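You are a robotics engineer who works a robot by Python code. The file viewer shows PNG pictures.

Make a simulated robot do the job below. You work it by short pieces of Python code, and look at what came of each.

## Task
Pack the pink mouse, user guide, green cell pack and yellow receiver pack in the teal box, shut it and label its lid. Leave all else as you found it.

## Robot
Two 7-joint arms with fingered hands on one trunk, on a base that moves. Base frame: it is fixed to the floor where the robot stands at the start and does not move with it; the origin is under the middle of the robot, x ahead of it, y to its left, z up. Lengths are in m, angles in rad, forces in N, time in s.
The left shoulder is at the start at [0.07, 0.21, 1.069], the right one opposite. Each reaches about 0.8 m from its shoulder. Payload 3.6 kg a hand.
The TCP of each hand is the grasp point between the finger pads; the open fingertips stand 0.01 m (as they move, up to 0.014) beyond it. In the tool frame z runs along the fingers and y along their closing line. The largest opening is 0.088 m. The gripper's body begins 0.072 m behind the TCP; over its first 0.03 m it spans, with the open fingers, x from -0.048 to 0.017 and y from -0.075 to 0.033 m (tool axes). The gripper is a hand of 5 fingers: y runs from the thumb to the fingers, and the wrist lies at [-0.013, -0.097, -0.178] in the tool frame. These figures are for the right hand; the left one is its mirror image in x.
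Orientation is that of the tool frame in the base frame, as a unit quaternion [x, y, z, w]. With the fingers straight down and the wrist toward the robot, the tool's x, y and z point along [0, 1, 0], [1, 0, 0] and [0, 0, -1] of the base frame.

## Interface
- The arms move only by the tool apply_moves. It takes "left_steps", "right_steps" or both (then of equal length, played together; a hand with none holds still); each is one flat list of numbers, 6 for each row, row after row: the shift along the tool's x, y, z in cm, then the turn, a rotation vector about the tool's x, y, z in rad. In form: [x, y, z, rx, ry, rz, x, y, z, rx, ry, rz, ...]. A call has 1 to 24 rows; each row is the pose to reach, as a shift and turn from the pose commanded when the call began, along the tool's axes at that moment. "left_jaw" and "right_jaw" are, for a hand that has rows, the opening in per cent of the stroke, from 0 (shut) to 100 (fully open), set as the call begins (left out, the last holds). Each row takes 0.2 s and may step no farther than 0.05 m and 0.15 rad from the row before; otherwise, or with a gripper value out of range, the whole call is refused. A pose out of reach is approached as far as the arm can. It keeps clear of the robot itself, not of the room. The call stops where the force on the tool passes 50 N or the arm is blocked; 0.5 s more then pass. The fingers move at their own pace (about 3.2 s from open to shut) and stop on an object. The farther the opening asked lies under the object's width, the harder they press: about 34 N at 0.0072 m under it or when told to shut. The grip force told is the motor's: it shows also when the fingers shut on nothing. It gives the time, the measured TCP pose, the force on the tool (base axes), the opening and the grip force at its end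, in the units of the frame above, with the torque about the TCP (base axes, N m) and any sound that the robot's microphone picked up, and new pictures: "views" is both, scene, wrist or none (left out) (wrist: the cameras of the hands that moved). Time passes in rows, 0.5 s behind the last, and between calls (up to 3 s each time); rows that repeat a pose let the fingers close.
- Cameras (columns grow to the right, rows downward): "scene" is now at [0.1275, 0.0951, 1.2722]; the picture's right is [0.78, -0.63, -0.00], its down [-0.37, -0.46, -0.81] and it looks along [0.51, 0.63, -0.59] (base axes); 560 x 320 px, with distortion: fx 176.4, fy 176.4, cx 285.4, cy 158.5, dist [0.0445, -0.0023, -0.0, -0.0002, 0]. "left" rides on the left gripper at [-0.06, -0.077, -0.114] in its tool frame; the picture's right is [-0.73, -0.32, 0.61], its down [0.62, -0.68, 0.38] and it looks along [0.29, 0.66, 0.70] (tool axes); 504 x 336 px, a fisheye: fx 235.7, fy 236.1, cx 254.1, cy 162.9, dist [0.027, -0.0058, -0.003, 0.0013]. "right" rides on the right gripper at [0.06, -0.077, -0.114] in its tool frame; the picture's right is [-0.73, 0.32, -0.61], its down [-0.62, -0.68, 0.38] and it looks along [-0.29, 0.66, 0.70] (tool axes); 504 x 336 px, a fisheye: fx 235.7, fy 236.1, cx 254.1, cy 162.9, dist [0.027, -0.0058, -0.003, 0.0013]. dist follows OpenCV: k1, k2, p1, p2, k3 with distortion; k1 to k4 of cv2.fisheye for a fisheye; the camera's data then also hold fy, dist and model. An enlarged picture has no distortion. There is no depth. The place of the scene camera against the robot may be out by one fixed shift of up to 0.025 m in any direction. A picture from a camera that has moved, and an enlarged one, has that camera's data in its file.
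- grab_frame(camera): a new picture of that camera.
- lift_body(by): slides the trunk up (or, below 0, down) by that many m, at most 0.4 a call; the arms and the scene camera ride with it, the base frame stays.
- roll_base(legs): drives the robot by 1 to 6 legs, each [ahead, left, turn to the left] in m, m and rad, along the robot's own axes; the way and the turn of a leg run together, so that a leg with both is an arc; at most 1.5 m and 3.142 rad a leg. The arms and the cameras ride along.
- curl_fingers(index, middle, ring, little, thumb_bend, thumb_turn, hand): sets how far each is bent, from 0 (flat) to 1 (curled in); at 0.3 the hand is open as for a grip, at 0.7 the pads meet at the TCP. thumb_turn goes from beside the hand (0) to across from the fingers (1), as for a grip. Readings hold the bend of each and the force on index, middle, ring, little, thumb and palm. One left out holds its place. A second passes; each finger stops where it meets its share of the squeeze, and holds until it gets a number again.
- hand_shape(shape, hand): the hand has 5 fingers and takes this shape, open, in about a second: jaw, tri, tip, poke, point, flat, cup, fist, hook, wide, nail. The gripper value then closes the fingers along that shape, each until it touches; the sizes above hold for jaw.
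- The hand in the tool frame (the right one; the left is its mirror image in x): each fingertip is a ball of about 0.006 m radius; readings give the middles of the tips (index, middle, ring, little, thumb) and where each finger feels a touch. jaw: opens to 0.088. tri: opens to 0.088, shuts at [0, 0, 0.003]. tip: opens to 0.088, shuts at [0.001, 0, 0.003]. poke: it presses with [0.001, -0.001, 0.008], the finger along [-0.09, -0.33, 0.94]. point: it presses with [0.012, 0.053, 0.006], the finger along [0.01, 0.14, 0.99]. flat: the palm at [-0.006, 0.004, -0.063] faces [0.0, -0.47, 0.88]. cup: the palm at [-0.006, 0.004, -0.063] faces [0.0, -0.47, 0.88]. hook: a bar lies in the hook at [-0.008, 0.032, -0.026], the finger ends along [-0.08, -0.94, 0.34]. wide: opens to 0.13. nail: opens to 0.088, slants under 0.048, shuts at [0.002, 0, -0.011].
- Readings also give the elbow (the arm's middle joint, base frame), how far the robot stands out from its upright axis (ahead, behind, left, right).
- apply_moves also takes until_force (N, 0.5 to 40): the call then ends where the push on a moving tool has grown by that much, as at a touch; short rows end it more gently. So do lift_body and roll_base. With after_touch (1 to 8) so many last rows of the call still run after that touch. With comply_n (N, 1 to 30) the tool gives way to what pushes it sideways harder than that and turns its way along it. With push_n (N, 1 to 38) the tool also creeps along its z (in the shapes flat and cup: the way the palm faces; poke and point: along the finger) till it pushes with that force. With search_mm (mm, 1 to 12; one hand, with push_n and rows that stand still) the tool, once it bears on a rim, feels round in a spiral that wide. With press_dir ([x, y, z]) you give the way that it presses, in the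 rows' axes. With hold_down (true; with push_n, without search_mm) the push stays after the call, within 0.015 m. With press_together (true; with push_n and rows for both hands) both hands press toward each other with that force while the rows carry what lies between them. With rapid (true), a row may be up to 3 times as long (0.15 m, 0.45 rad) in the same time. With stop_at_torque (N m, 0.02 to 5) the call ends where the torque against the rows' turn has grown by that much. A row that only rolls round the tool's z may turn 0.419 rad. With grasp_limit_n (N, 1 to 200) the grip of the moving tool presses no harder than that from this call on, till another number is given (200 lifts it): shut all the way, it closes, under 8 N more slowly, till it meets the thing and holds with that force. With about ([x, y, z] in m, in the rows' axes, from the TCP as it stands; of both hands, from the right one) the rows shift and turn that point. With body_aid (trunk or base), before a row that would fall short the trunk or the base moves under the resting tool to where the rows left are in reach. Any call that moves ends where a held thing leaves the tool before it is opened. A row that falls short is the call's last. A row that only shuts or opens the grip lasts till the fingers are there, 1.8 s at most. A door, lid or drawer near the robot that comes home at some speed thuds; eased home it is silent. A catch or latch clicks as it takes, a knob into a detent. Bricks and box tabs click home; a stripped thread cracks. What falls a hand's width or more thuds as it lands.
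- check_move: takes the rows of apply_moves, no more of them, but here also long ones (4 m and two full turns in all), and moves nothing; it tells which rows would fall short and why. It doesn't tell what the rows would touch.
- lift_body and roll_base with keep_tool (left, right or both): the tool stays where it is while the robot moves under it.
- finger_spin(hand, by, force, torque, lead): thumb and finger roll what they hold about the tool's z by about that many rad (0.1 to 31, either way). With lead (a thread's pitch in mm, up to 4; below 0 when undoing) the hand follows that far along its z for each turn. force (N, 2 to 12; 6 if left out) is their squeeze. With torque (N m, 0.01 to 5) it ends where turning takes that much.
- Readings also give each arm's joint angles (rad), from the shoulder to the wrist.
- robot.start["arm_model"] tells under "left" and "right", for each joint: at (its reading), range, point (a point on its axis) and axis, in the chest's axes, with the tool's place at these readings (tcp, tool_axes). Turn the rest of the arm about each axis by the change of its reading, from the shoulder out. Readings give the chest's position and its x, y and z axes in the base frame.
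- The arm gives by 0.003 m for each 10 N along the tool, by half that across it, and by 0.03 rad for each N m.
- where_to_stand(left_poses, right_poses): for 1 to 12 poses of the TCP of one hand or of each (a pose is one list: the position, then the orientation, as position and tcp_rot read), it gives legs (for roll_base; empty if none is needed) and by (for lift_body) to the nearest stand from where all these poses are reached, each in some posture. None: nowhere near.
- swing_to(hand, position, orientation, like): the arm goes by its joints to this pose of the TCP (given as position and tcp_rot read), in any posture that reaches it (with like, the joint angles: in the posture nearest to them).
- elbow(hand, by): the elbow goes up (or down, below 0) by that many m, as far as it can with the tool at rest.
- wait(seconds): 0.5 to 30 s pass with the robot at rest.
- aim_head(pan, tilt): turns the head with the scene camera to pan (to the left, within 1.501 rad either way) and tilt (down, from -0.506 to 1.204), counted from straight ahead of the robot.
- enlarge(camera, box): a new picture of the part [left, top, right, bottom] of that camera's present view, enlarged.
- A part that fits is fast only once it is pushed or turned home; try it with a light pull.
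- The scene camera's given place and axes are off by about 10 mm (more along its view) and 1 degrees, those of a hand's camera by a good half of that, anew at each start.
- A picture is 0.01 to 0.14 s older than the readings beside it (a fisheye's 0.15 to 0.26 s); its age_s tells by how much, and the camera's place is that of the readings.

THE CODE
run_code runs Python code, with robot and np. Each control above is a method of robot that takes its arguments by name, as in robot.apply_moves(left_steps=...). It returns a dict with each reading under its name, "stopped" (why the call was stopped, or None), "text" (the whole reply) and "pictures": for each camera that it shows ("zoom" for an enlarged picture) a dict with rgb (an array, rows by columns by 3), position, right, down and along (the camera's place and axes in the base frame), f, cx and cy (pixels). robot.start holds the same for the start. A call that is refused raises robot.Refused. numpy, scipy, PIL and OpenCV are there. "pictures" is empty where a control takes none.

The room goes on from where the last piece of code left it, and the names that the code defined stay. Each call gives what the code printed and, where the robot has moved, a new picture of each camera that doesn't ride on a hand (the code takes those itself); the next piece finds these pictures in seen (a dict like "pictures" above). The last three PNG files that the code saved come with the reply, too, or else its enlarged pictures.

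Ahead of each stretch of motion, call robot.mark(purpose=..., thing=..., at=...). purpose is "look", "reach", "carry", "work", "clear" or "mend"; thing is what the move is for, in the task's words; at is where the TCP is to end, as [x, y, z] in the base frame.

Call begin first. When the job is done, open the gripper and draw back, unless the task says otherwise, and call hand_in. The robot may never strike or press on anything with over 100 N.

Request:
begin()

```text
The code runs in /workdir/runs/start0.
time: 0.0
left_position: [0.3117, 0.476, 0.9741]
left_tcp_rot: [0.708, 0.706, 0.0, 0.0]
left_contact_force: [1.4, 0.3, 0.6]
left_ft_torque: [0.0, 0.01, 0.01]
left_grip_width: 0.0877
left_gripper_force: 0.0
left_shape: jaw
left_bend: [0.3, 0.3, 0.3, 0.3, 0.3, 0.97]
left_finger forces: [0.0, 0.0, 0.0, 0.0, 0.0, 0.0]
left_fingertips: [[-0.0053, 0.0493, 0.0022], [0.0083, 0.0499, 0.0034], [0.0234, 0.0499, 0.0004], [0.0358, 0.0479, -0.0153], [-0.0007, -0.0504, 0.0008]]
left_joint angles: [0.859, 2.354, -0.976, 2.203, 2.047, -0.684, -0.089]
left_elbow: [-0.0691, 0.4448, 1.2117]
right_position: [0.4386, 0.0237, 1.0267]
right_tcp_rot: [0.708, 0.706, 0.001, 0.0]
right_contact_force: [0.1, 0.4, 0.4]
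right_ft_torque: [0.03, -0.01, -0.01]
right_grip_width: 0.0881
right_gripper_force: 0.0
right_shape: jaw
right_bend: [0.3, 0.3, 0.3, 0.3, 0.3, 0.97]
right_finger forces: [0.0, 0.0, 0.0, 0.0, 0.0, 0.0]
right_fingertips: [[0.0045, 0.0487, 0.0014], [-0.0091, 0.0499, 0.0028], [-0.0226, 0.0505, -0.0004], [-0.0364, 0.0476, -0.0155], [0.0, -0.0494, 0.0016]]
right_joint angles: [2.218, 0.319, -1.747, 1.997, 1.497, -1.41, 1.684]
right_elbow: [0.3133, -0.2842, 1.2473]
trunk travel left (down, up): [-0.604, 0.336]
robot x, y, heading: [-0.0018, 0.0021, -0.004]
stands out: [0.502, 0.267, 0.539, 0.336]
chest position: [0.0018, 0.0018, 1.069]
chest axes: [[1.0, 0.0, -0.0014], [0.0, 1.0, -0.0015], [0.0014, 0.0015, 1.0]]
head pan, tilt: [0.888, 0.625]
at 0 s; pictures: scene
```

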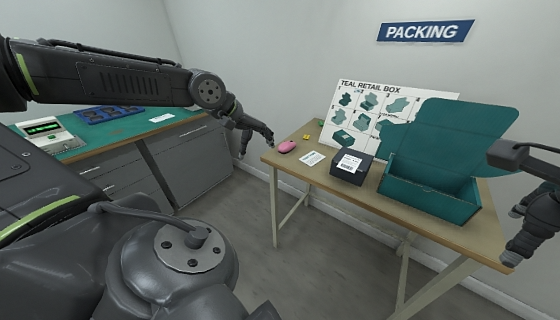

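```python
from PIL import Image
import cv2, json
print(robot.start.keys())
print({k:(v if k!='rgb' else v.shape) for k,v in robot.start['pictures']['scene'].items()})
def sv(p,name):
    Image.fromarray(p['rgb']).save(name)
r=robot.enlarge(camera='scene',box=[310,70,450,170]); sv(r['pictures']['zoom'],'a.png')
print({k:(v if k!='rgb' else v.shape) for k,v in r['pictures']['zoom'].items()})
r=robot.enlarge(camera='scene',box=[255,105,385,195]); sv(r['pictures']['zoom'],'b.png')
r=robot.enlarge(camera='scene',box=[360,85,540,245]); sv(r['pictures']['zoom'],'c.png')
print(robot.start['arm_model'])
```

```text
dict_keys(['stopped', 'text', 'time', 'left_position', 'left_tcp_rot', 'left_contact_force', 'left_ft_torque', 'left_grip_width', 'left_gripper_force', 'left_shape', 'left_bend', 'left_finger forces', 'left_fingertips', 'left_joint angles', 'left_elbow', 'right_position', 'right_tcp_rot', 'right_contact_force', 'right_ft_torque', 'right_grip_width', 'right_gripper_force', 'right_shape', 'right_bend', 'right_finger forces', 'right_fingertips', 'right_joint angles', 'right_elbow', 'trunk travel left (down, up)', 'robot x, y, heading', 'stands out', 'chest position', 'chest axes', 'head pan, tilt', 'pictures', 'arm_model'])
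{'position': array([0.1275, 0.0951, 1.2722]), 'right': array([ 7.762e-01, -6.305e-01, -2.000e-04]), 'down': array([-0.3698, -0.455 , -0.8101]), 'along': array([ 0.5106,  0.6288, -0.5864]), 'f': 176.4, 'cx': 285.4, 'cy': 158.5, 'fy': 176.4, 'dist': array([ 0.0445, -0.0023, -0.    , -0.0002,  0.    ]), 'model': 'radial', 'age_s': 0.031, 'rgb': (320, 560, 3)}
{'position': array([0.1275, 0.0951, 1.2722]), 'right': array([ 7.762e-01, -6.305e-01, -2.000e-04]), 'down': array([-0.3698, -0.455 , -0.8101]), 'along': array([ 0.5106,  0.6288, -0.5864]), 'f': 566.9, 'cx': -14.8, 'cy': 281.1, 'age_s': 0.031, 'rgb': (318, 560, 3)}
{'left': {'at': [0.85835, 2.35515, -0.97564, 2.20243, 2.04675, -0.68399, -0.08954], 'range': [[-1.15192, 2.96706], [-0.40143, 2.56563], [-2.56563, 2.56563], [0.03491, 2.51327], [-2.86234, 2.86234], [-1.41372, 1.41372], [-3.00197, 3.00197]], 'point': [[0.0685, 0.1408, 0.0004], [0.0685, 0.2087, 0.0005], [0.0192, 0.2738, 0.0431], [-0.0721, 0.4427, 0.1435], [0.0196, 0.4744, 0.1329], [0.2116, 0.4852, 0.0858], [0.2448, 0.4852, 0.042]], 'axis': [[0.0, -1.0, -0.0015], [0.6526, -0.0011, 0.7577], [0.5352, -0.7072, -0.462], [-0.2397, 0.3973, -0.8858], [-0.9697, -0.0544, 0.238], [0.0686, -0.9963, 0.0518], [-0.6036, -0.0001, 0.7973]], 'slides': [False, False, False, False, False, False, False], 'tcp': [0.3089, 0.4727, -0.0918], 'tool_axes': [[0.0027, 1.0, 0.0022], [1.0, -0.0027, 0.0022], [0.0022, 0.0022, -1.0]]}, 'right': {'at': [2.21762, 0.32009, -1.74707, 1.99596, 1.49749, -1.41023, 1.68389], 'range': [[-1.15192, 2.96706], [-0.40143, 2.56563], [-2.56563, 2.56563], [0.03491, 2.51327], [-2.86234, 2.86234], [-1.41372, 1.41372], [-3.00197, 3.00197]], 'point': [[0.0685, -0.1439, 0.0], [0.0685, -0.2118, -0.0001], [0.1381, -0.2409, 0.0526], [0.3109, -0.2814, 0.177], [0.3361, -0.1871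, 0.1749], [0.3379, 0.0072, 0.1369], [0.3711, 0.0073, 0.0931]], 'axis': [[0.0, -1.0, -0.0015], [0.6038, 0.0012, -0.7972], [0.7567, -0.3156, 0.5726], [-0.5504, 0.1652, 0.8184], [0.0094, 0.9814, -0.1918], [0.7923, 0.1097, 0.6002], [0.6037, 0.0014, -0.7972]], 'slides': [False, False, False, False, False, False, False], 'tcp': [0.4352, 0.0202, -0.0406], 'tool_axes': [[0.0017, 1.0, 0.003], [1.0, -0.0017, 0.0024], [0.0024, 0.003, -1.0]]}}
at 0 s; pictures: a.png, b.png, c.png
```

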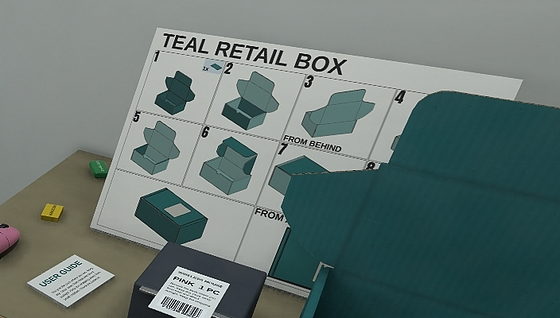

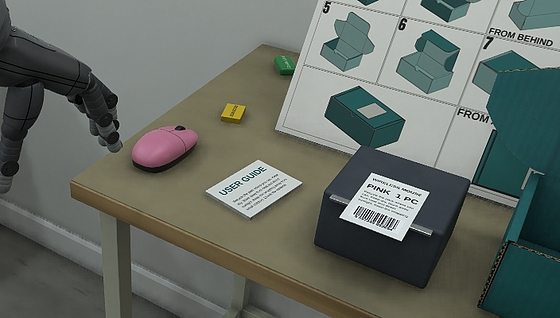

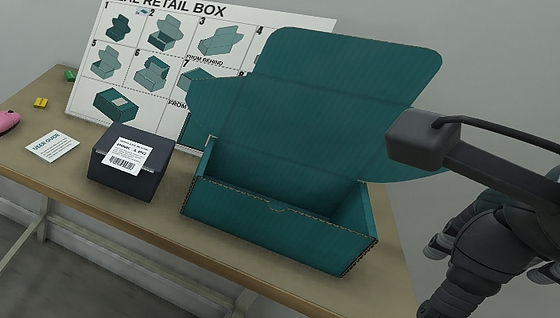

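```python
def big(p,name,s=2):
    im=Image.fromarray(p['rgb']); im=im.resize((int(im.width*s),int(im.height*s)),Image.LANCZOS); im.save(name)
def zoom(cam,box,name,s=2):
    r=robot.enlarge(camera=cam,box=box); p=r['pictures']['zoom']; big(p,name,s); return p
z1=zoom('scene',[330,78,420,130],'a.png')
z2=zoom('scene',[315,105,405,160],'b.png')
z3=zoom('scene',[372,145,492,230],'c.png')
```

```text
at 0 s; pictures: a.png, b.png, c.png
```

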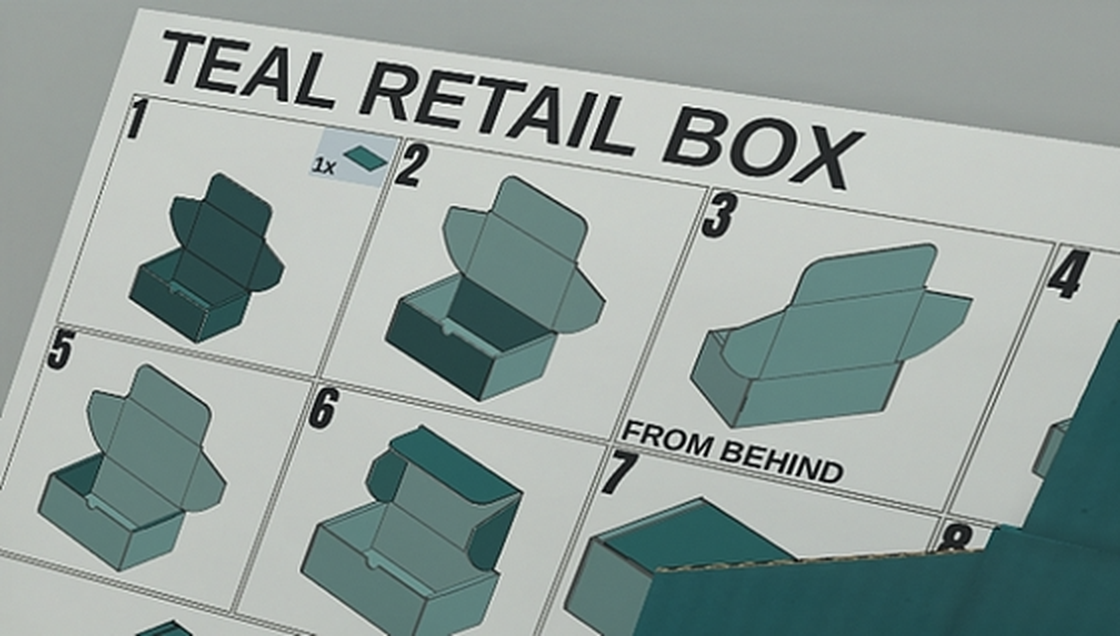

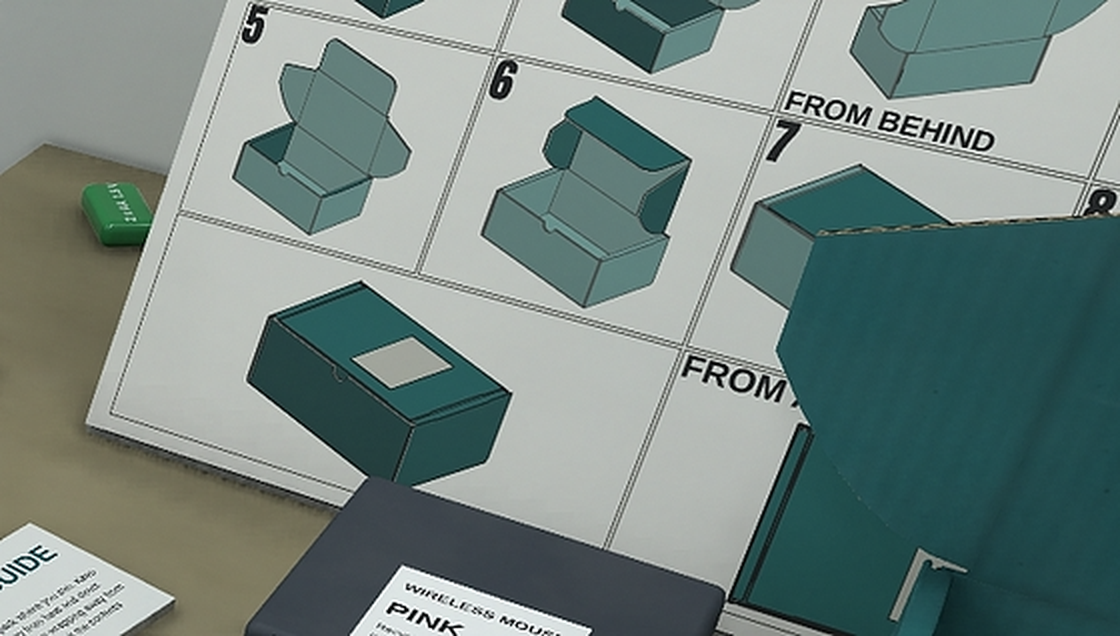

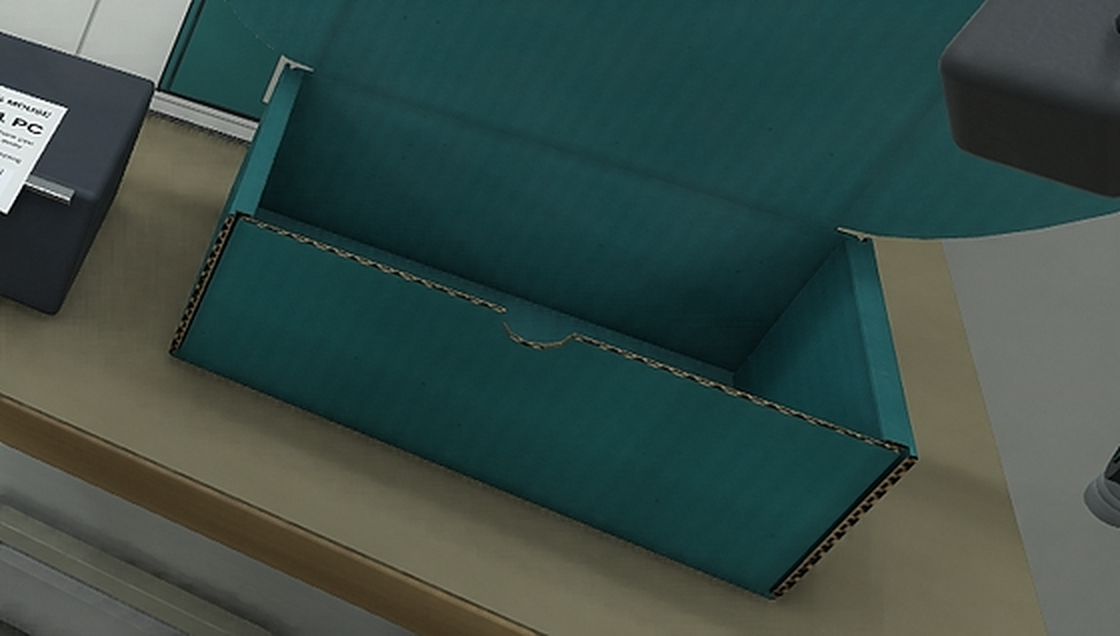

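```python
pl0=robot.grab_frame(camera='left')['pictures']['left']; big(pl0,'a.png')
pr0=robot.grab_frame(camera='right')['pictures']['right']; big(pr0,'b.png')
ps0=robot.grab_frame(camera='scene')['pictures']['scene']; big(ps0,'c.png',2.5)
print({k:(v if k!='rgb' else v.shape) for k,v in pl0.items()})
print({k:(v if k!='rgb' else v.shape) for k,v in pr0.items()})
```

```text
{'position': array([0.2335, 0.4157, 1.0884]), 'right': array([-0.326 , -0.7253, -0.6065]), 'down': array([-0.6796,  0.6257, -0.3829]), 'along': array([ 0.6571,  0.2873, -0.6969]), 'f': 235.7, 'cx': 254.1, 'cy': 162.9, 'fy': 236.1, 'dist': array([ 0.027 , -0.0058, -0.003 ,  0.0013]), 'model': 'fisheye', 'age_s': 0.202, 'rgb': (336, 504, 3)}
{'position': array([0.3624, 0.0834, 1.1409]), 'right': array([ 0.3218, -0.7259,  0.6079]), 'down': array([-0.6816, -0.6232, -0.3834]), 'along': array([ 0.6572, -0.291 , -0.6954]), 'f': 235.7, 'cx': 254.1, 'cy': 162.9, 'fy': 236.1, 'dist': array([ 0.027 , -0.0058, -0.003 ,  0.0013]), 'model': 'fisheye', 'age_s': 0.161, 'rgb': (336, 504, 3)}
at 0 s; pictures: a.png, b.png, c.png
```

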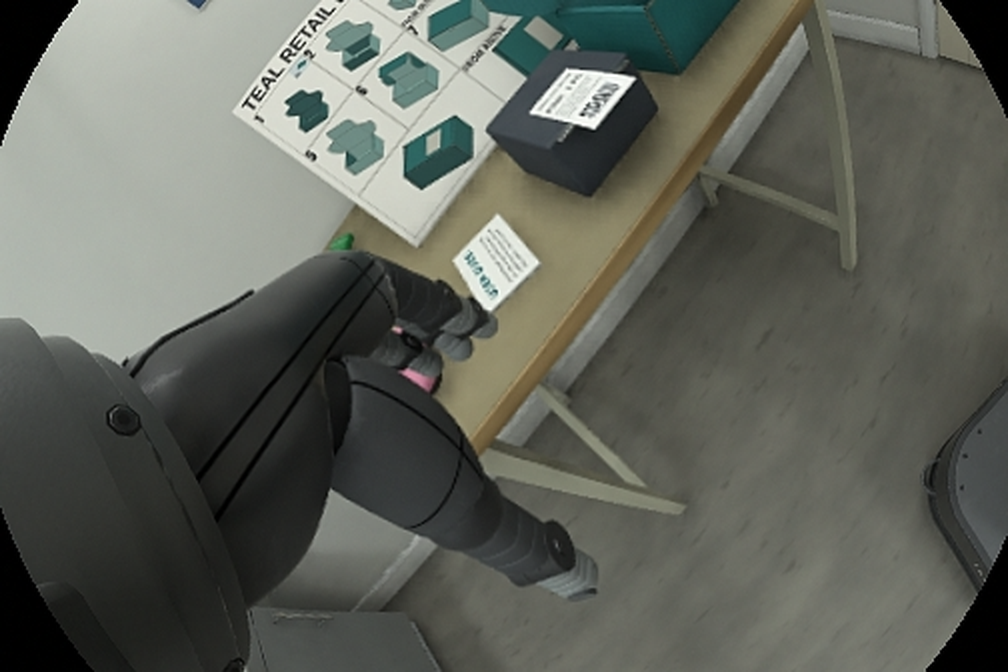

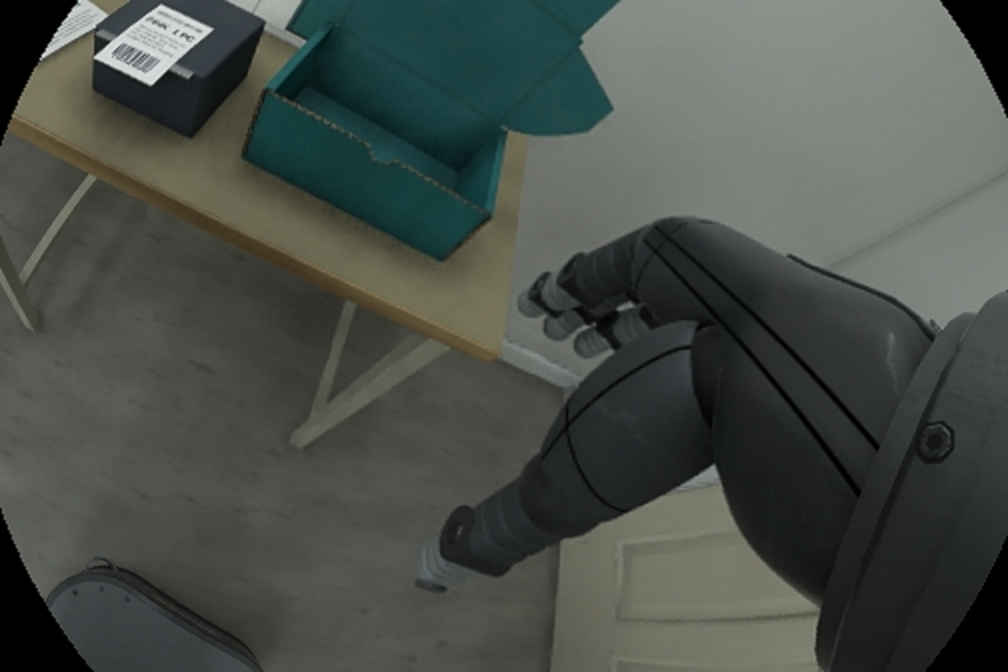

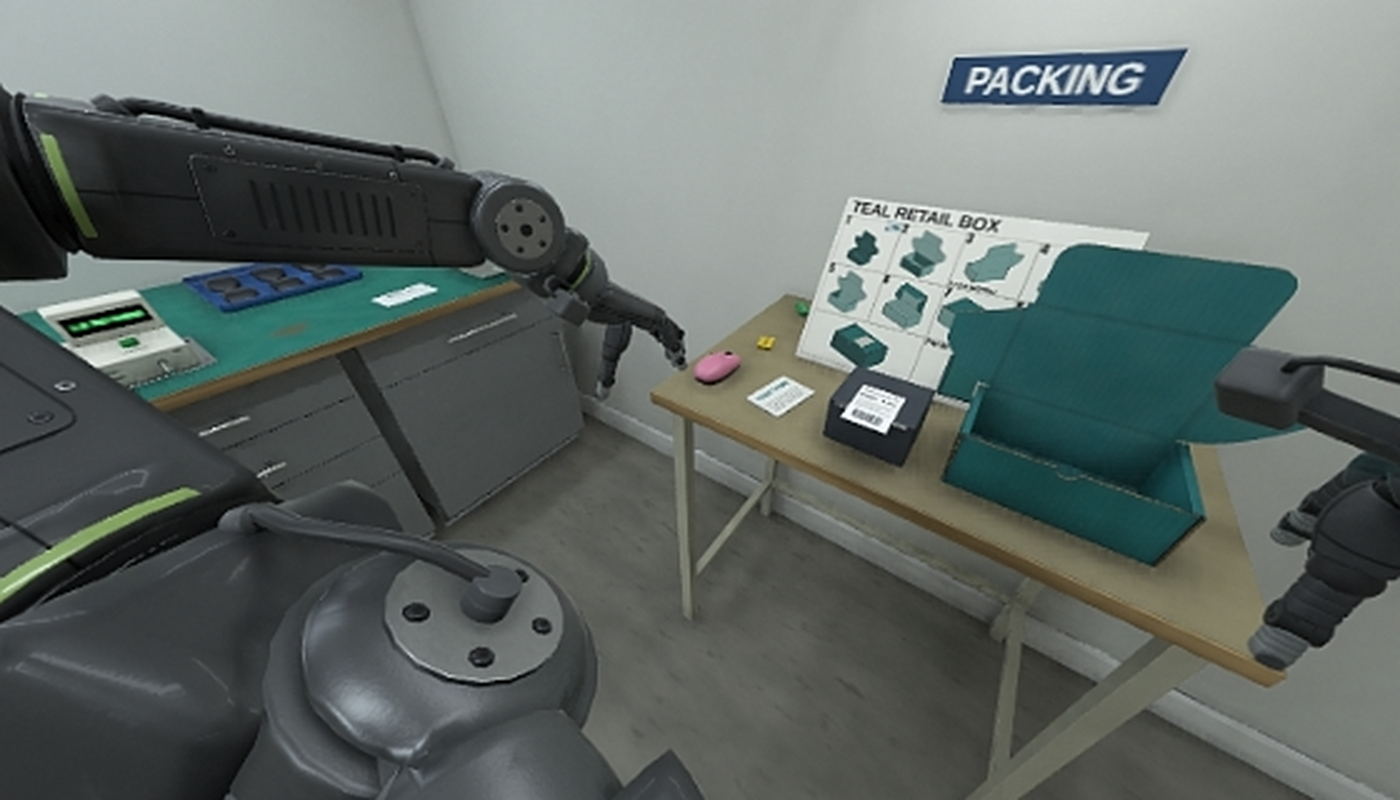

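```python
from scipy.spatial.transform import Rotation as Rot, Slerp
from scipy.optimize import least_squares
np.set_printoptions(precision=4,suppress=True,linewidth=150)
def Kof(p): return np.array([[p['f'],0,p['cx']],[0,p.get('fy',p['f']),p['cy']],[0,0,1.]])
def Rof(p): return np.stack([p['right'],p['down'],p['along']],1)
def ray(p,u,v):
    pt=np.array([[[u,v]]],float)
    m=p.get('model')
    if m=='fisheye': x,y=cv2.fisheye.undistortPoints(pt,Kof(p),np.array(p['dist']))[0,0]
    elif m=='radial': x,y=cv2.undistortPointsIter(pt,Kof(p),np.array(p['dist']),None,None,(3,100,1e-9))[0,0]
    else: x,y=(u-p['cx'])/p['f'],(v-p['cy'])/p['f']
    d=Rof(p)@np.array([x,y,1.]); return np.array(p['position'],float),d/np.linalg.norm(d)
def proj(p,P):
    P=np.atleast_2d(np.array(P,float)); c=(P-p['position'])@Rof(p)
    m=p.get('model')
    if m=='fisheye':
        r=np.hypot(c[:,0],c[:,1]); th=np.arctan2(r,c[:,2]); k=p['dist']
        td=th*(1+k[0]*th**2+k[1]*th**4+k[2]*th**6+k[3]*th**8)
        return np.stack([p['cx']+p['f']*td*c[:,0]/r,p['cy']+p['fy']*td*c[:,1]/r],1)
    if m=='radial': return cv2.projectPoints(c,np.zeros(3),np.zeros(3),Kof(p),np.array(p['dist']))[0][:,0]
    return np.stack([p['cx']+p['f']*c[:,0]/c[:,2],p['cy']+p['f']*c[:,1]/c[:,2]],1)
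def onz(p,u,v,z):
    o,d=ray(p,u,v); return o+d*(z-o[2])/d[2]
def tri(*obs):
    A=np.zeros((3,3));b=np.zeros(3);rs=[ray(*o) for o in obs]
    for o,d in rs:
        M=np.eye(3)-np.outer(d,d);A+=M;b+=M@o
    P=np.linalg.solve(A,b)
    return P,[round(float(np.linalg.norm(np.cross(P-o,d))),4) for o,d in rs]
def S(p,u,v,s=2): return (p,(u+0.5)/s-0.5,(v+0.5)/s-0.5)
zr=zoom('right',[110,0,320,140],'a.png')
zl=zoom('left',[180,0,330,100],'b.png')
zl2=zoom('left',[200,0,410,170],'c.png')
```

```text
at 0 s; pictures: a.png, b.png, c.png
```

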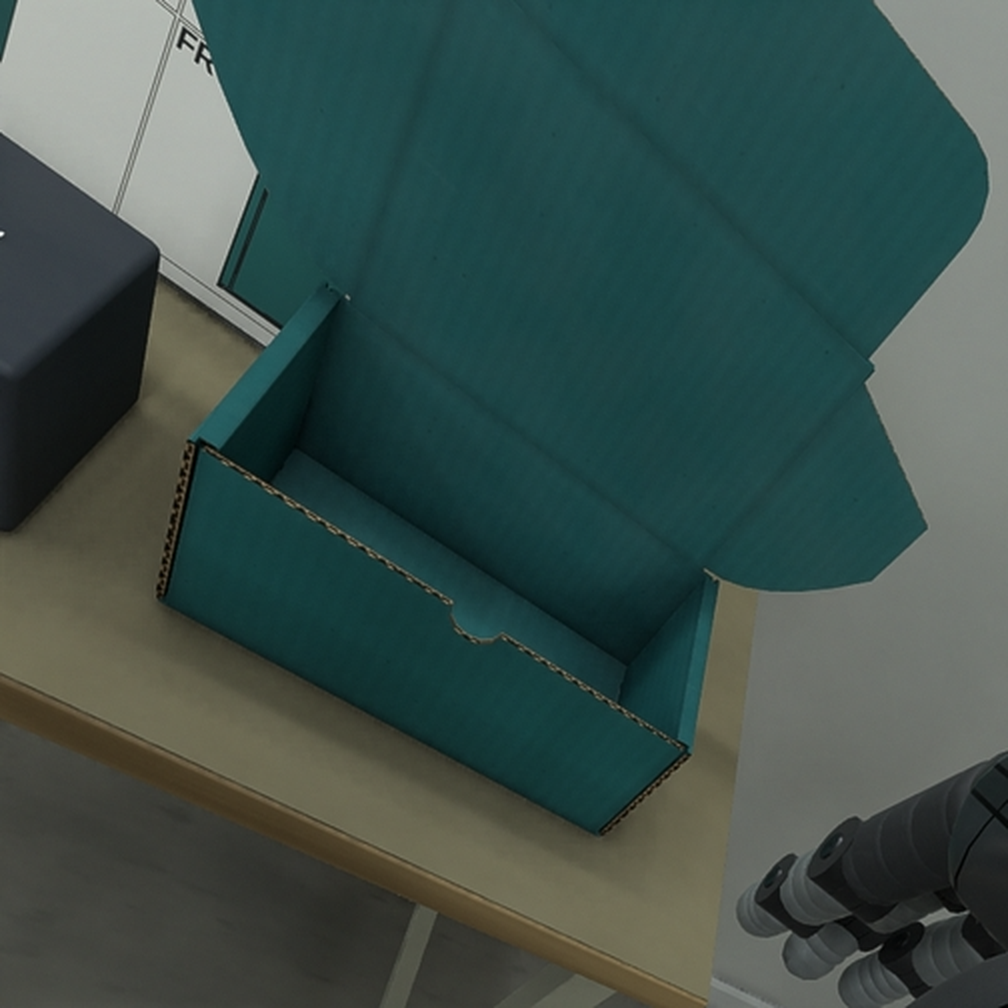

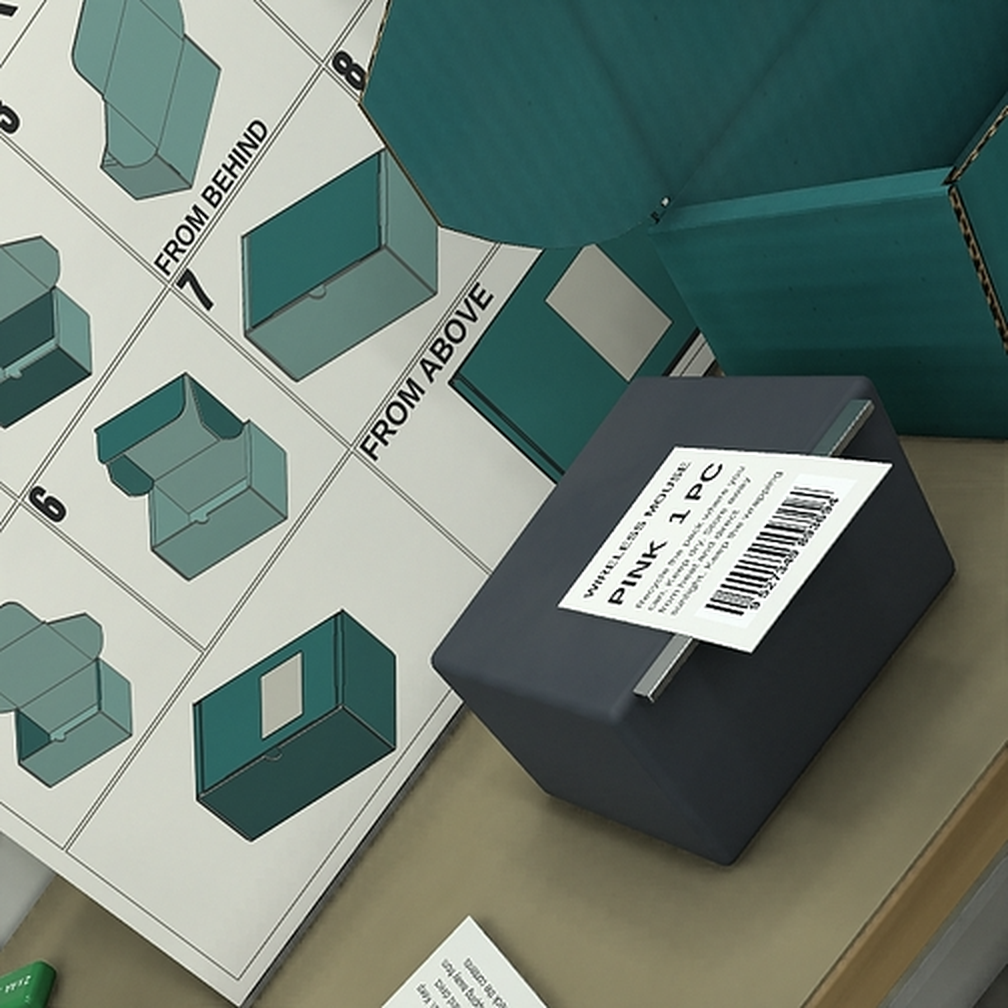

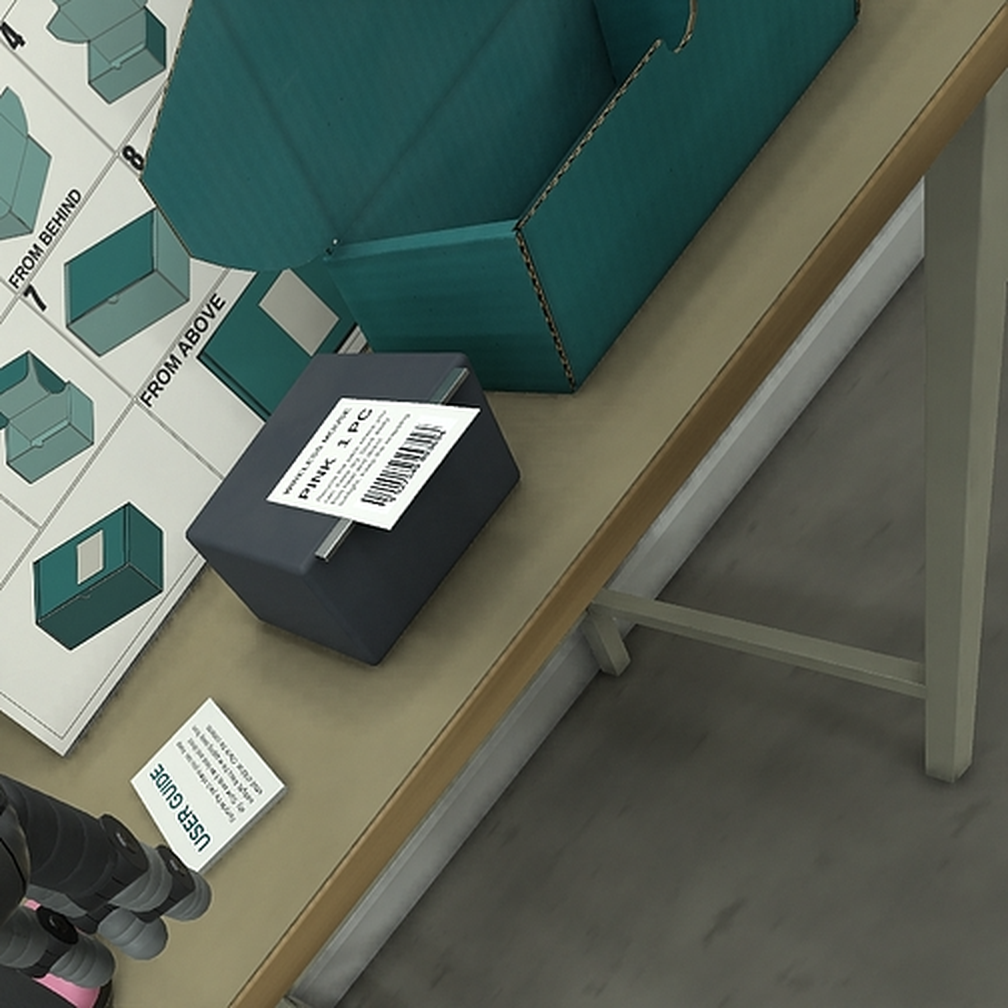

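```python
for n,o in dict(
 FLT=[S(z3,232,213),S(zr,190,440),S(zl2,517,230)],
 FLB=[S(z3,172,355),S(zr,158,598),S(zl2,572,392)],
 FRT=[S(z3,917,457),S(zr,692,752)],
 FRB=[S(z3,774,598),S(zr,600,835)],
 BLT=[S(z3,284,57),S(zr,326,282),S(zl2,327,258)],
 BRT=[S(z3,872,238),S(zr,718,578)],
 FLT2=[S(zr,190,440),S(zl2,517,230)],
 FLB2=[S(zr,158,598),S(zl2,572,392)]).items(): print(n,*tri(*o))
z4=zoom('scene',[255,110,345,175],'a.png')
z5=zoom('scene',[320,140,390,192],'b.png')
zr2=zoom('right',[15,0,145,80],'c.png')
```

```text
FLT [0.6371 0.2424 0.8823] [0.0212, 0.0099, 0.0139]
FLB [0.6397 0.2436 0.7943] [0.0208, 0.0094, 0.0132]
FRT [0.5376 0.0492 1.0061] [0.008, 0.008]
FRB [0.5928 0.0426 0.903 ] [0.0071, 0.0071]
BLT [0.7731 0.2834 0.8817] [0.0215, 0.01, 0.0153]
BRT [0.2617 0.0865 1.1991] [0.0027, 0.0027]
FLT2 [0.6276 0.2478 0.8768] [0.0046, 0.0046]
FLB2 [0.6312 0.2491 0.789 ] [0.0038, 0.0038]
at 0 s; pictures: a.png, b.png, c.png
```

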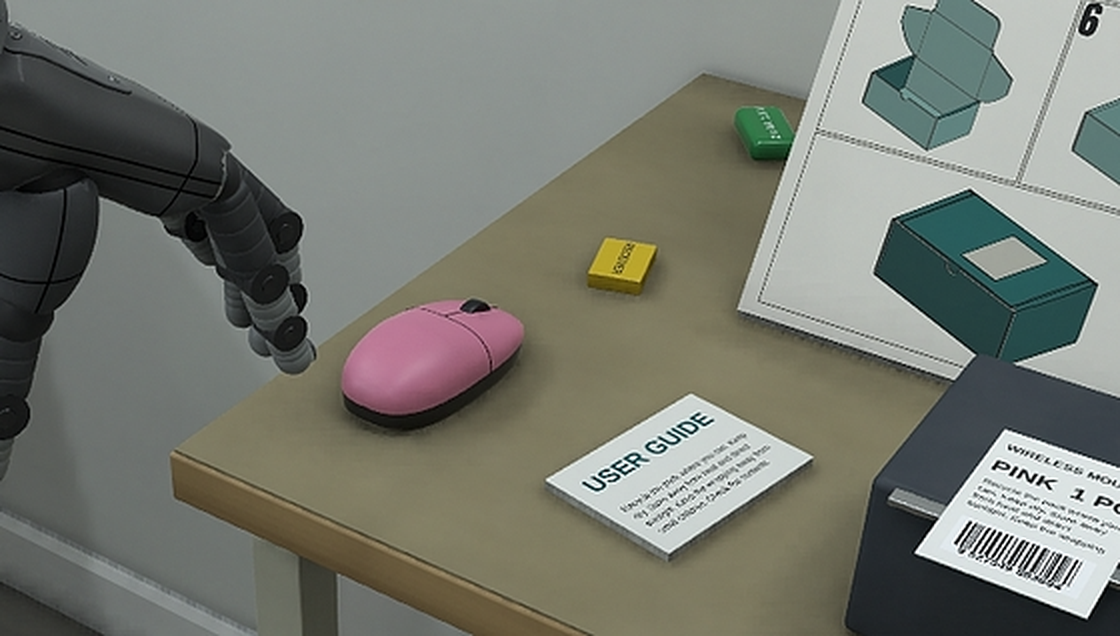

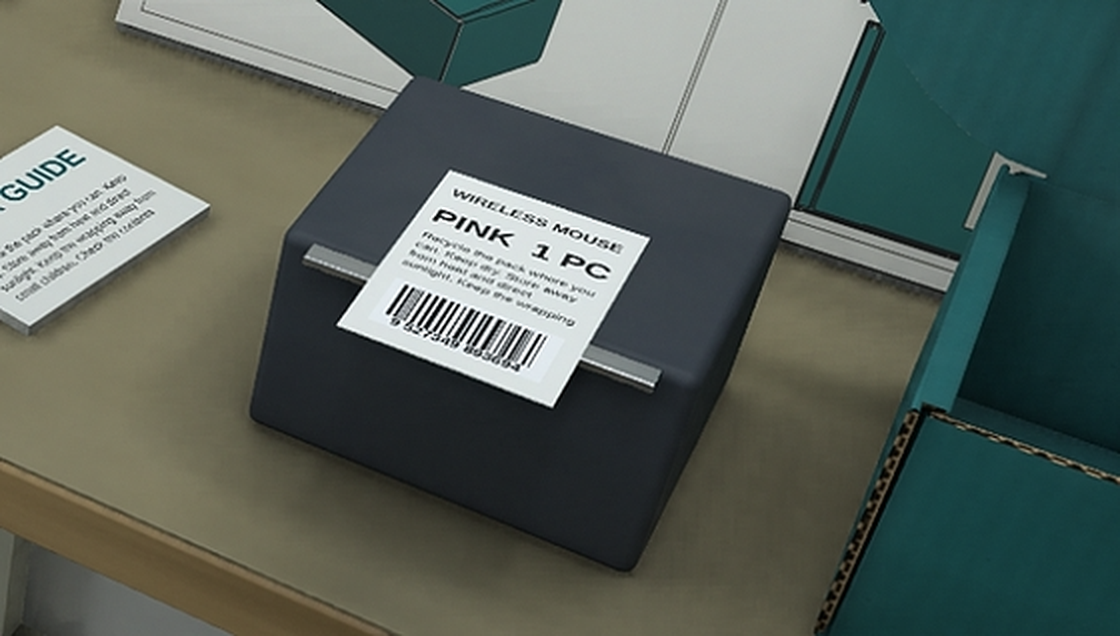

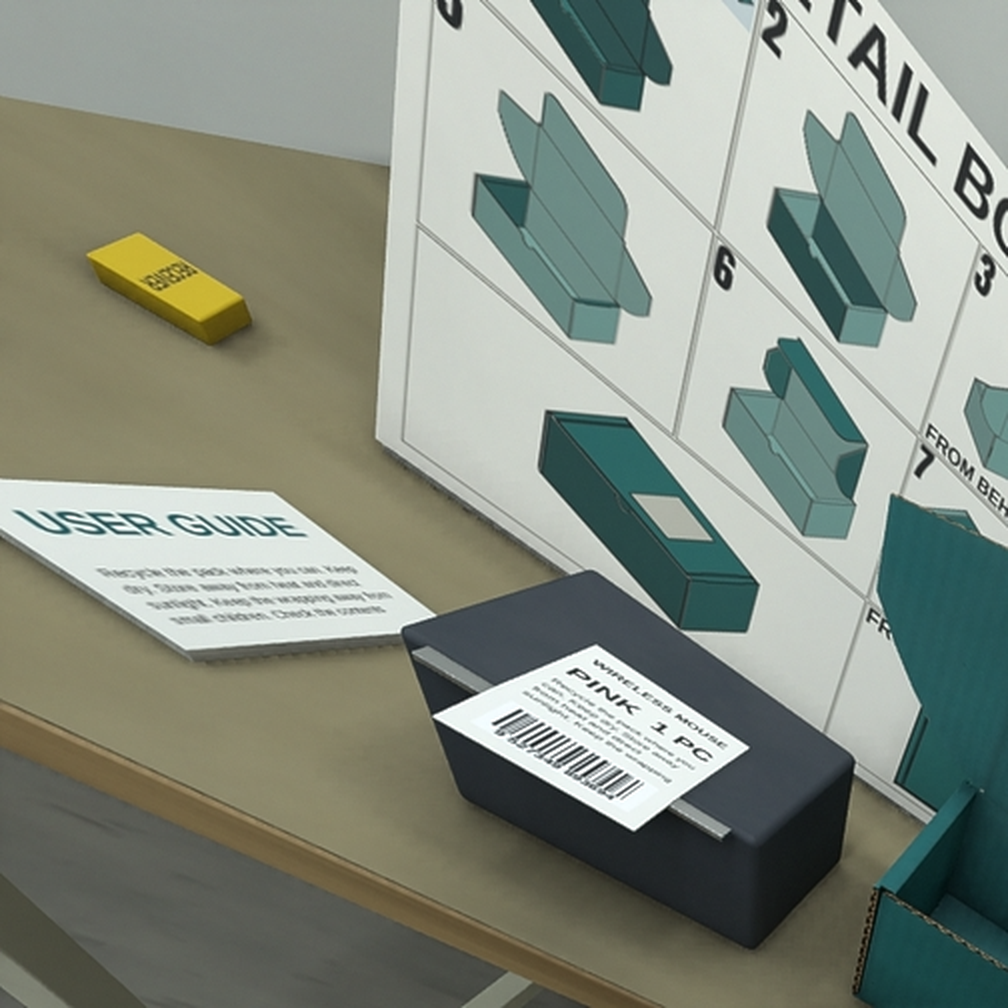

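```python
for p in (z1,z2,z3,z4,z5,ps0): p['cam']='scene'
for p in (zr,zr2,pr0): p['cam']='right'
for p in (zl,zl2,pl0): p['cam']='left'
def zoom(cam,box,name,s=2):
    r=robot.enlarge(camera=cam,box=[int(round(b)) for b in box]); p=r['pictures']['zoom']; p['cam']=cam
    if name: big(p,name,s)
    return p
def grab(cam,name=None,s=2):
    p=robot.grab_frame(camera=cam)['pictures'][cam]; p['cam']=cam
    if name: big(p,name,s)
    return p
OBS=dict(
 FLT=[S(z3,232,213),S(zr,190,440),S(zl2,517,230),S(zr2,873,888)],
 FLB=[S(z3,170,353),S(zr,158,598),S(zl2,572,392)],
 FRT=[S(z3,917,457),S(zr,692,752)],
 FRB=[S(z3,776,598),S(zr,602,835)],
 LTL=[S(z5,450,170),S(zl,558,607),S(zr2,595,644)],
 LTR=[S(z5,650,236),S(zl,675,447),S(zr2,749,747)],
 LBR=[S(z5,554,407),S(zl,892,463),S(zr2,635,830)],
 LBL=[S(z5,337,326),S(zl,752,652),S(zr2,433,717)],
 GB=[S(z4,692,393),S(zl2,130,781),S(zr2,274,492)],
 GC=[S(z4,813,458),S(zl2,211,698)],
 GD=[S(z4,668,553),S(zl2,286,788),S(zr2,188,651)],
 BRD=[S(z4,738,309),S(zl2,63,755),S(zr2,375,438)],
 Y1=[S(z4,606,237),S(zr2,138,233)],Y2=[S(z4,657,244),S(zr2,243,295)],Y3=[S(z4,640,283),S(zr2,207,319)],Y4=[S(z4,587,275),S(zr2,86,255)],
)
CAL={c:np.zeros(6) for c in ('scene','left','right')}
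def cor(p,cal=None):
    c=(cal or CAL)[p['cam']]; R=Rof(p); R2=R@Rot.from_rotvec(c[3:]).as_matrix()
    q=dict(p); q['position']=np.array(p['position'])+R@c[:3]; q['right'],q['down'],q['along']=R2.T; return q
def ctri(*obs): return tri(*[(cor(p),u,v) for p,u,v in obs])
def conz(o,z): return onz(cor(o[0]),o[1],o[2],z)
def ba(OBS,extra=None,known=(),sig=0.0015):
    names=list(OBS); cams=list(CAL)
    x0=np.concatenate([CAL[c] for c in cams]+[ctri(*OBS[n])[0] for n in names])
    pre=[]
    for i,n in enumerate(names):
        for p,u,v in OBS[n]:
            o,d=ray(p,u,v); R=Rof(p); pre.append((i,cams.index(p['cam']),o,R,R.T@d,None,sig))
    for (p,u,v),P,sg in known:
        o,d=ray(p,u,v); R=Rof(p); pre.append((-1,cams.index(p['cam']),o,R,R.T@d,np.array(P),sg))
    pri=np.array([[.015,.015,.02,.017,.017,.017],[.005,.005,.007,.009,.009,.009],[.005,.005,.007,.009,.009,.009]]).ravel()
    def f(x):
        C=x[:18].reshape(3,6);P=x[18:].reshape(-1,3);Rs=[Rot.from_rotvec(c[3:]).as_matrix() for c in C];r=[]
        for i,c,o,R,dc,K,sg in pre:
            w=(P[i] if K is None else K)-(o+R@C[c,:3]); w=w/np.linalg.norm(w); r.append((w-R@Rs[c]@dc)/sg)
        r=list(np.concatenate(r))+list(x[:18]/pri)
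        if extra: r+=list(extra(dict(zip(names,P))))
        return np.array(r)
    s=least_squares(f,x0,loss='soft_l1',f_scale=2.)
    for i,c in enumerate(cams): CAL[c]=s.x[6*i:6*i+6]
    PT=dict(zip(names,s.x[18:].reshape(-1,3)))
    print('cost',s.cost); [print(c,CAL[c]) for c in cams]
    return PT
def ex(P):
    e=[P['FLT'][2]-P['FRT'][2],P['FLB'][2]-P['FRB'][2],*(P['FLT']-P['FLB'])[:2],*(P['FRT']-P['FRB'])[:2],
       P['LTL'][2]-P['LTR'][2],P['LBL'][2]-P['LBR'][2],P['GB'][2]-P['GC'][2],P['GB'][2]-P['GD'][2],
       P['Y1'][2]-P['Y2'][2],P['Y1'][2]-P['Y3'][2],P['Y1'][2]-P['Y4'][2],(P['GB'][2]-0.004-P['FLB'][2])/3]
    return np.array(e)/0.0007
PT=ba(OBS,ex)
for n in OBS: print(n,PT[n],ctri(*OBS[n])[1])
def tips(rd,h):
    R=Rot.from_quat(rd[h+'_tcp_rot']).as_matrix(); return np.array(rd[h+'_position'])+np.array(rd[h+'_fingertips'])@R.T
def draw(p,name,pts=(),lines=(),s=2,c=True):
    q=cor(p) if c else p
    im=cv2.resize(p['rgb'],None,fx=s,fy=s,interpolation=cv2.INTER_CUBIC)
    for P in pts:
        u=(proj(q,P)[0]+.5)*s-.5; cv2.circle(im,(int(round(u[0])),int(round(u[1]))),3,(255,0,0),-1)
    for L in lines:
        L=np.array(L); Q=np.concatenate([np.linspace(a,b,12) for a,b in zip(L[:-1],L[1:])])
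        u=(proj(q,Q)+.5)*s-.5; cv2.polylines(im,[np.round(u*16).astype(np.int32)],False,(255,255,0),1,cv2.LINE_AA,4)
    Image.fromarray(im).save(name)
rd=robot.start
draw(pl0,'a.png',tips(rd,'left'));draw(pr0,'b.png',tips(rd,'right'));draw(ps0,'c.png',list(tips(rd,'left'))+list(tips(rd,'right')),s=2.5)
```

```text
cost 11.67055717543645
scene [-0.0183  0.0207  0.0089 -0.0056 -0.0078 -0.0152]
left [-0.0035 -0.0026 -0.0031  0.0027  0.0111 -0.005 ]
right [-0.0006  0.0015  0.0036 -0.0072 -0.0054 -0.0035]
FLT [0.6231 0.2441 0.8797] [0.0008, 0.0004, 0.0002, 0.0009]
FLB [0.6237 0.2443 0.7953] [0.0001, 0.0004, 0.0003]
FRT [0.6895 0.0325 0.8797] [0.0, 0.0]
FRB [0.6895 0.0327 0.7953] [0.0002, 0.0002]
LTL [0.6304 0.3929 0.8707] [0.0002, 0.0003, 0.0002]
LTR [0.6485 0.335  0.8707] [0.0005, 0.0004, 0.0001]
LBR [0.5619 0.3081 0.8693] [0.0002, 0.0, 0.0002]
LBL [0.5435 0.3659 0.8694] [0.0002, 0.0001, 0.0001]
GB [0.6363 0.5568 0.7993] [0.0001, 0.0003, 0.0003]
GC [0.6413 0.4861 0.7994] [0.0, 0.0]
GD [0.5414 0.477  0.7991] [0.0006, 0.0006, 0.0003]
BRD [0.7075 0.5946 0.8016] [0.0001, 0.0003, 0.0004]
Y1 [0.704  0.6889 0.8026] [0.0005, 0.0005]
Y2 [0.7206 0.6669 0.8026] [0.0003, 0.0003]
Y3 [0.6888 0.6449 0.8025] [0.0015, 0.0015]
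Y4 [0.6698 0.6661 0.8026] [0.0004, 0.0004]
at 0 s; pictures: a.png, b.png, c.png
```

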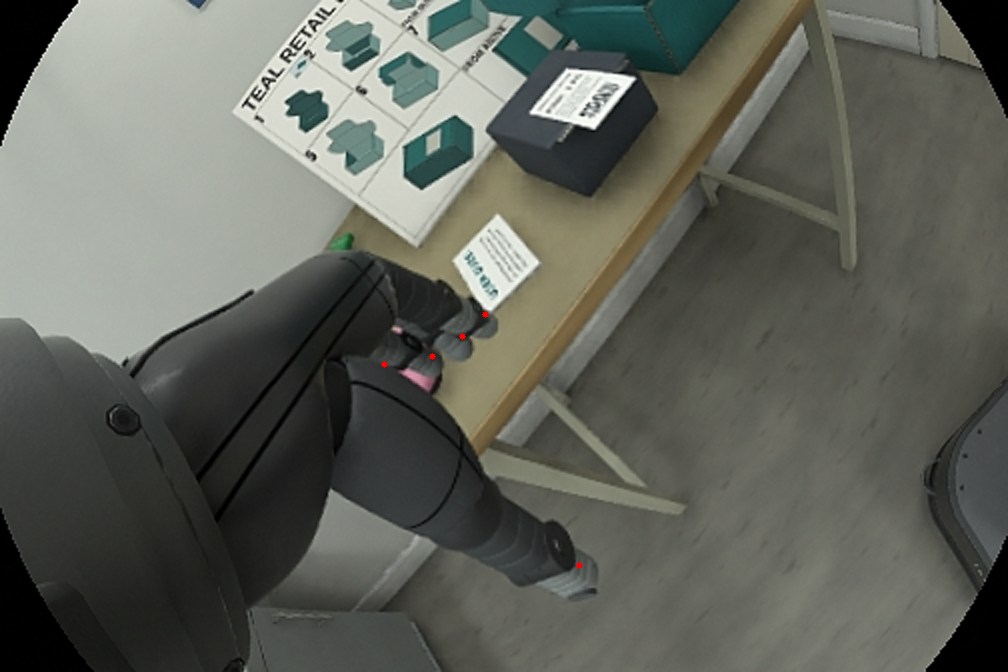

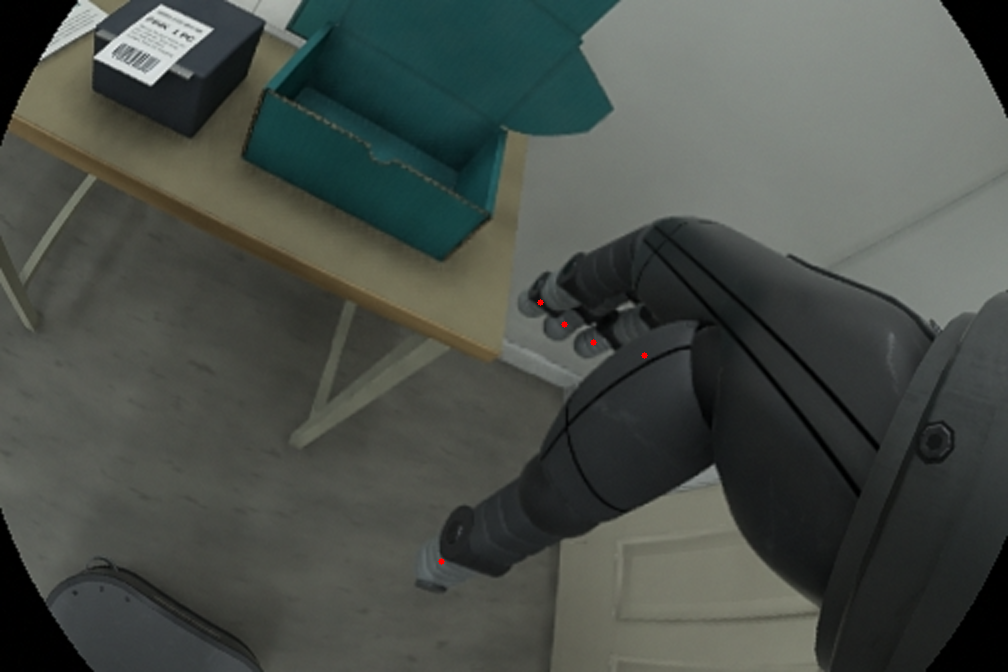

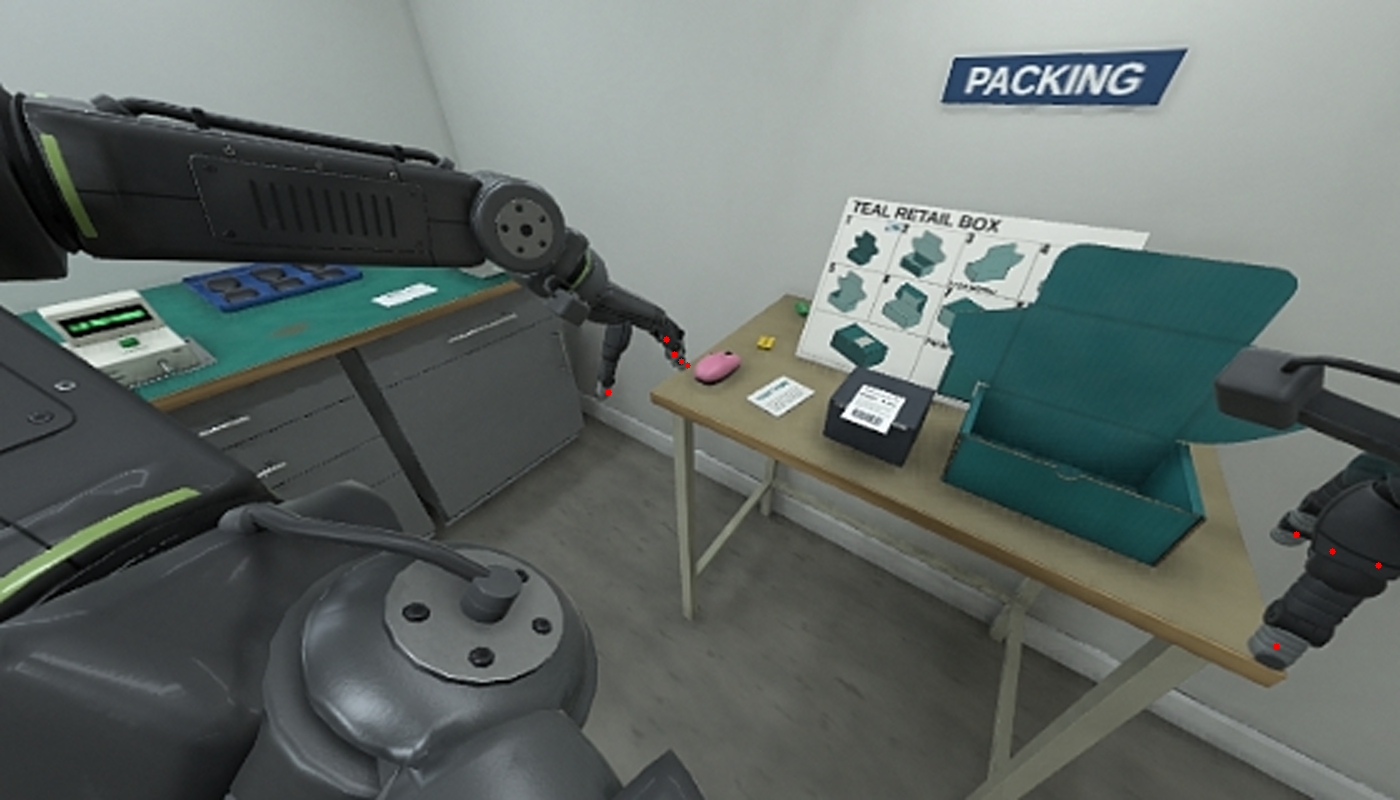

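```python
def sheet(ps,name,s=1,cols=3):
    ims=[cv2.resize(p['rgb'] if isinstance(p,dict) else p,None,fx=s,fy=s,interpolation=cv2.INTER_CUBIC) for p in ps]
    h=max(i.shape[0] for i in ims);w=max(i.shape[1] for i in ims);rows=(len(ims)+cols-1)//cols
    out=np.zeros((rows*h,min(cols,len(ims))*w,3),np.uint8)
    for k,i in enumerate(ims): out[(k//cols)*h:(k//cols)*h+i.shape[0],(k%cols)*w:(k%cols)*w+i.shape[1]]=i
    Image.fromarray(out).save(name); print(name,'cell',w,h)
def circ(p,Ps,r=0.006):
    q=cor(p); im=np.clip((p['rgb']/255.)**0.6*255,0,255).astype(np.uint8).copy()
    for P in Ps:
        u=proj(q,P)[0]; rr=r/np.linalg.norm(P-q['position'])*q['f']
        cv2.circle(im,(int(u[0]),int(u[1])),int(rr),(255,0,0),1,cv2.LINE_AA); cv2.circle(im,(int(u[0]),int(u[1])),2,(255,0,0),-1)
    return im
tl1=zoom('left',[195,130,265,200],None);tl2=zoom('left',[250,250,320,320],None)
tr1=zoom('right',[245,120,315,190],None);tr2=zoom('right',[185,245,255,315],None)
ts1=zoom('scene',[225,122,295,162],None);ts2=zoom('scene',[440,195,560,275],None)
TL=tips(rd,'left');TR=tips(rd,'right')
sheet([circ(tl1,TL),circ(tl2,TL),circ(tr1,TR),circ(tr2,TR)],'a.png',1,2)
sheet([circ(ts1,TL),circ(ts2,TR)],'b.png',2,1)
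```

```text
a.png cell 504 504
b.png cell 1120 636
at 0 s; pictures: a.png, b.png
```

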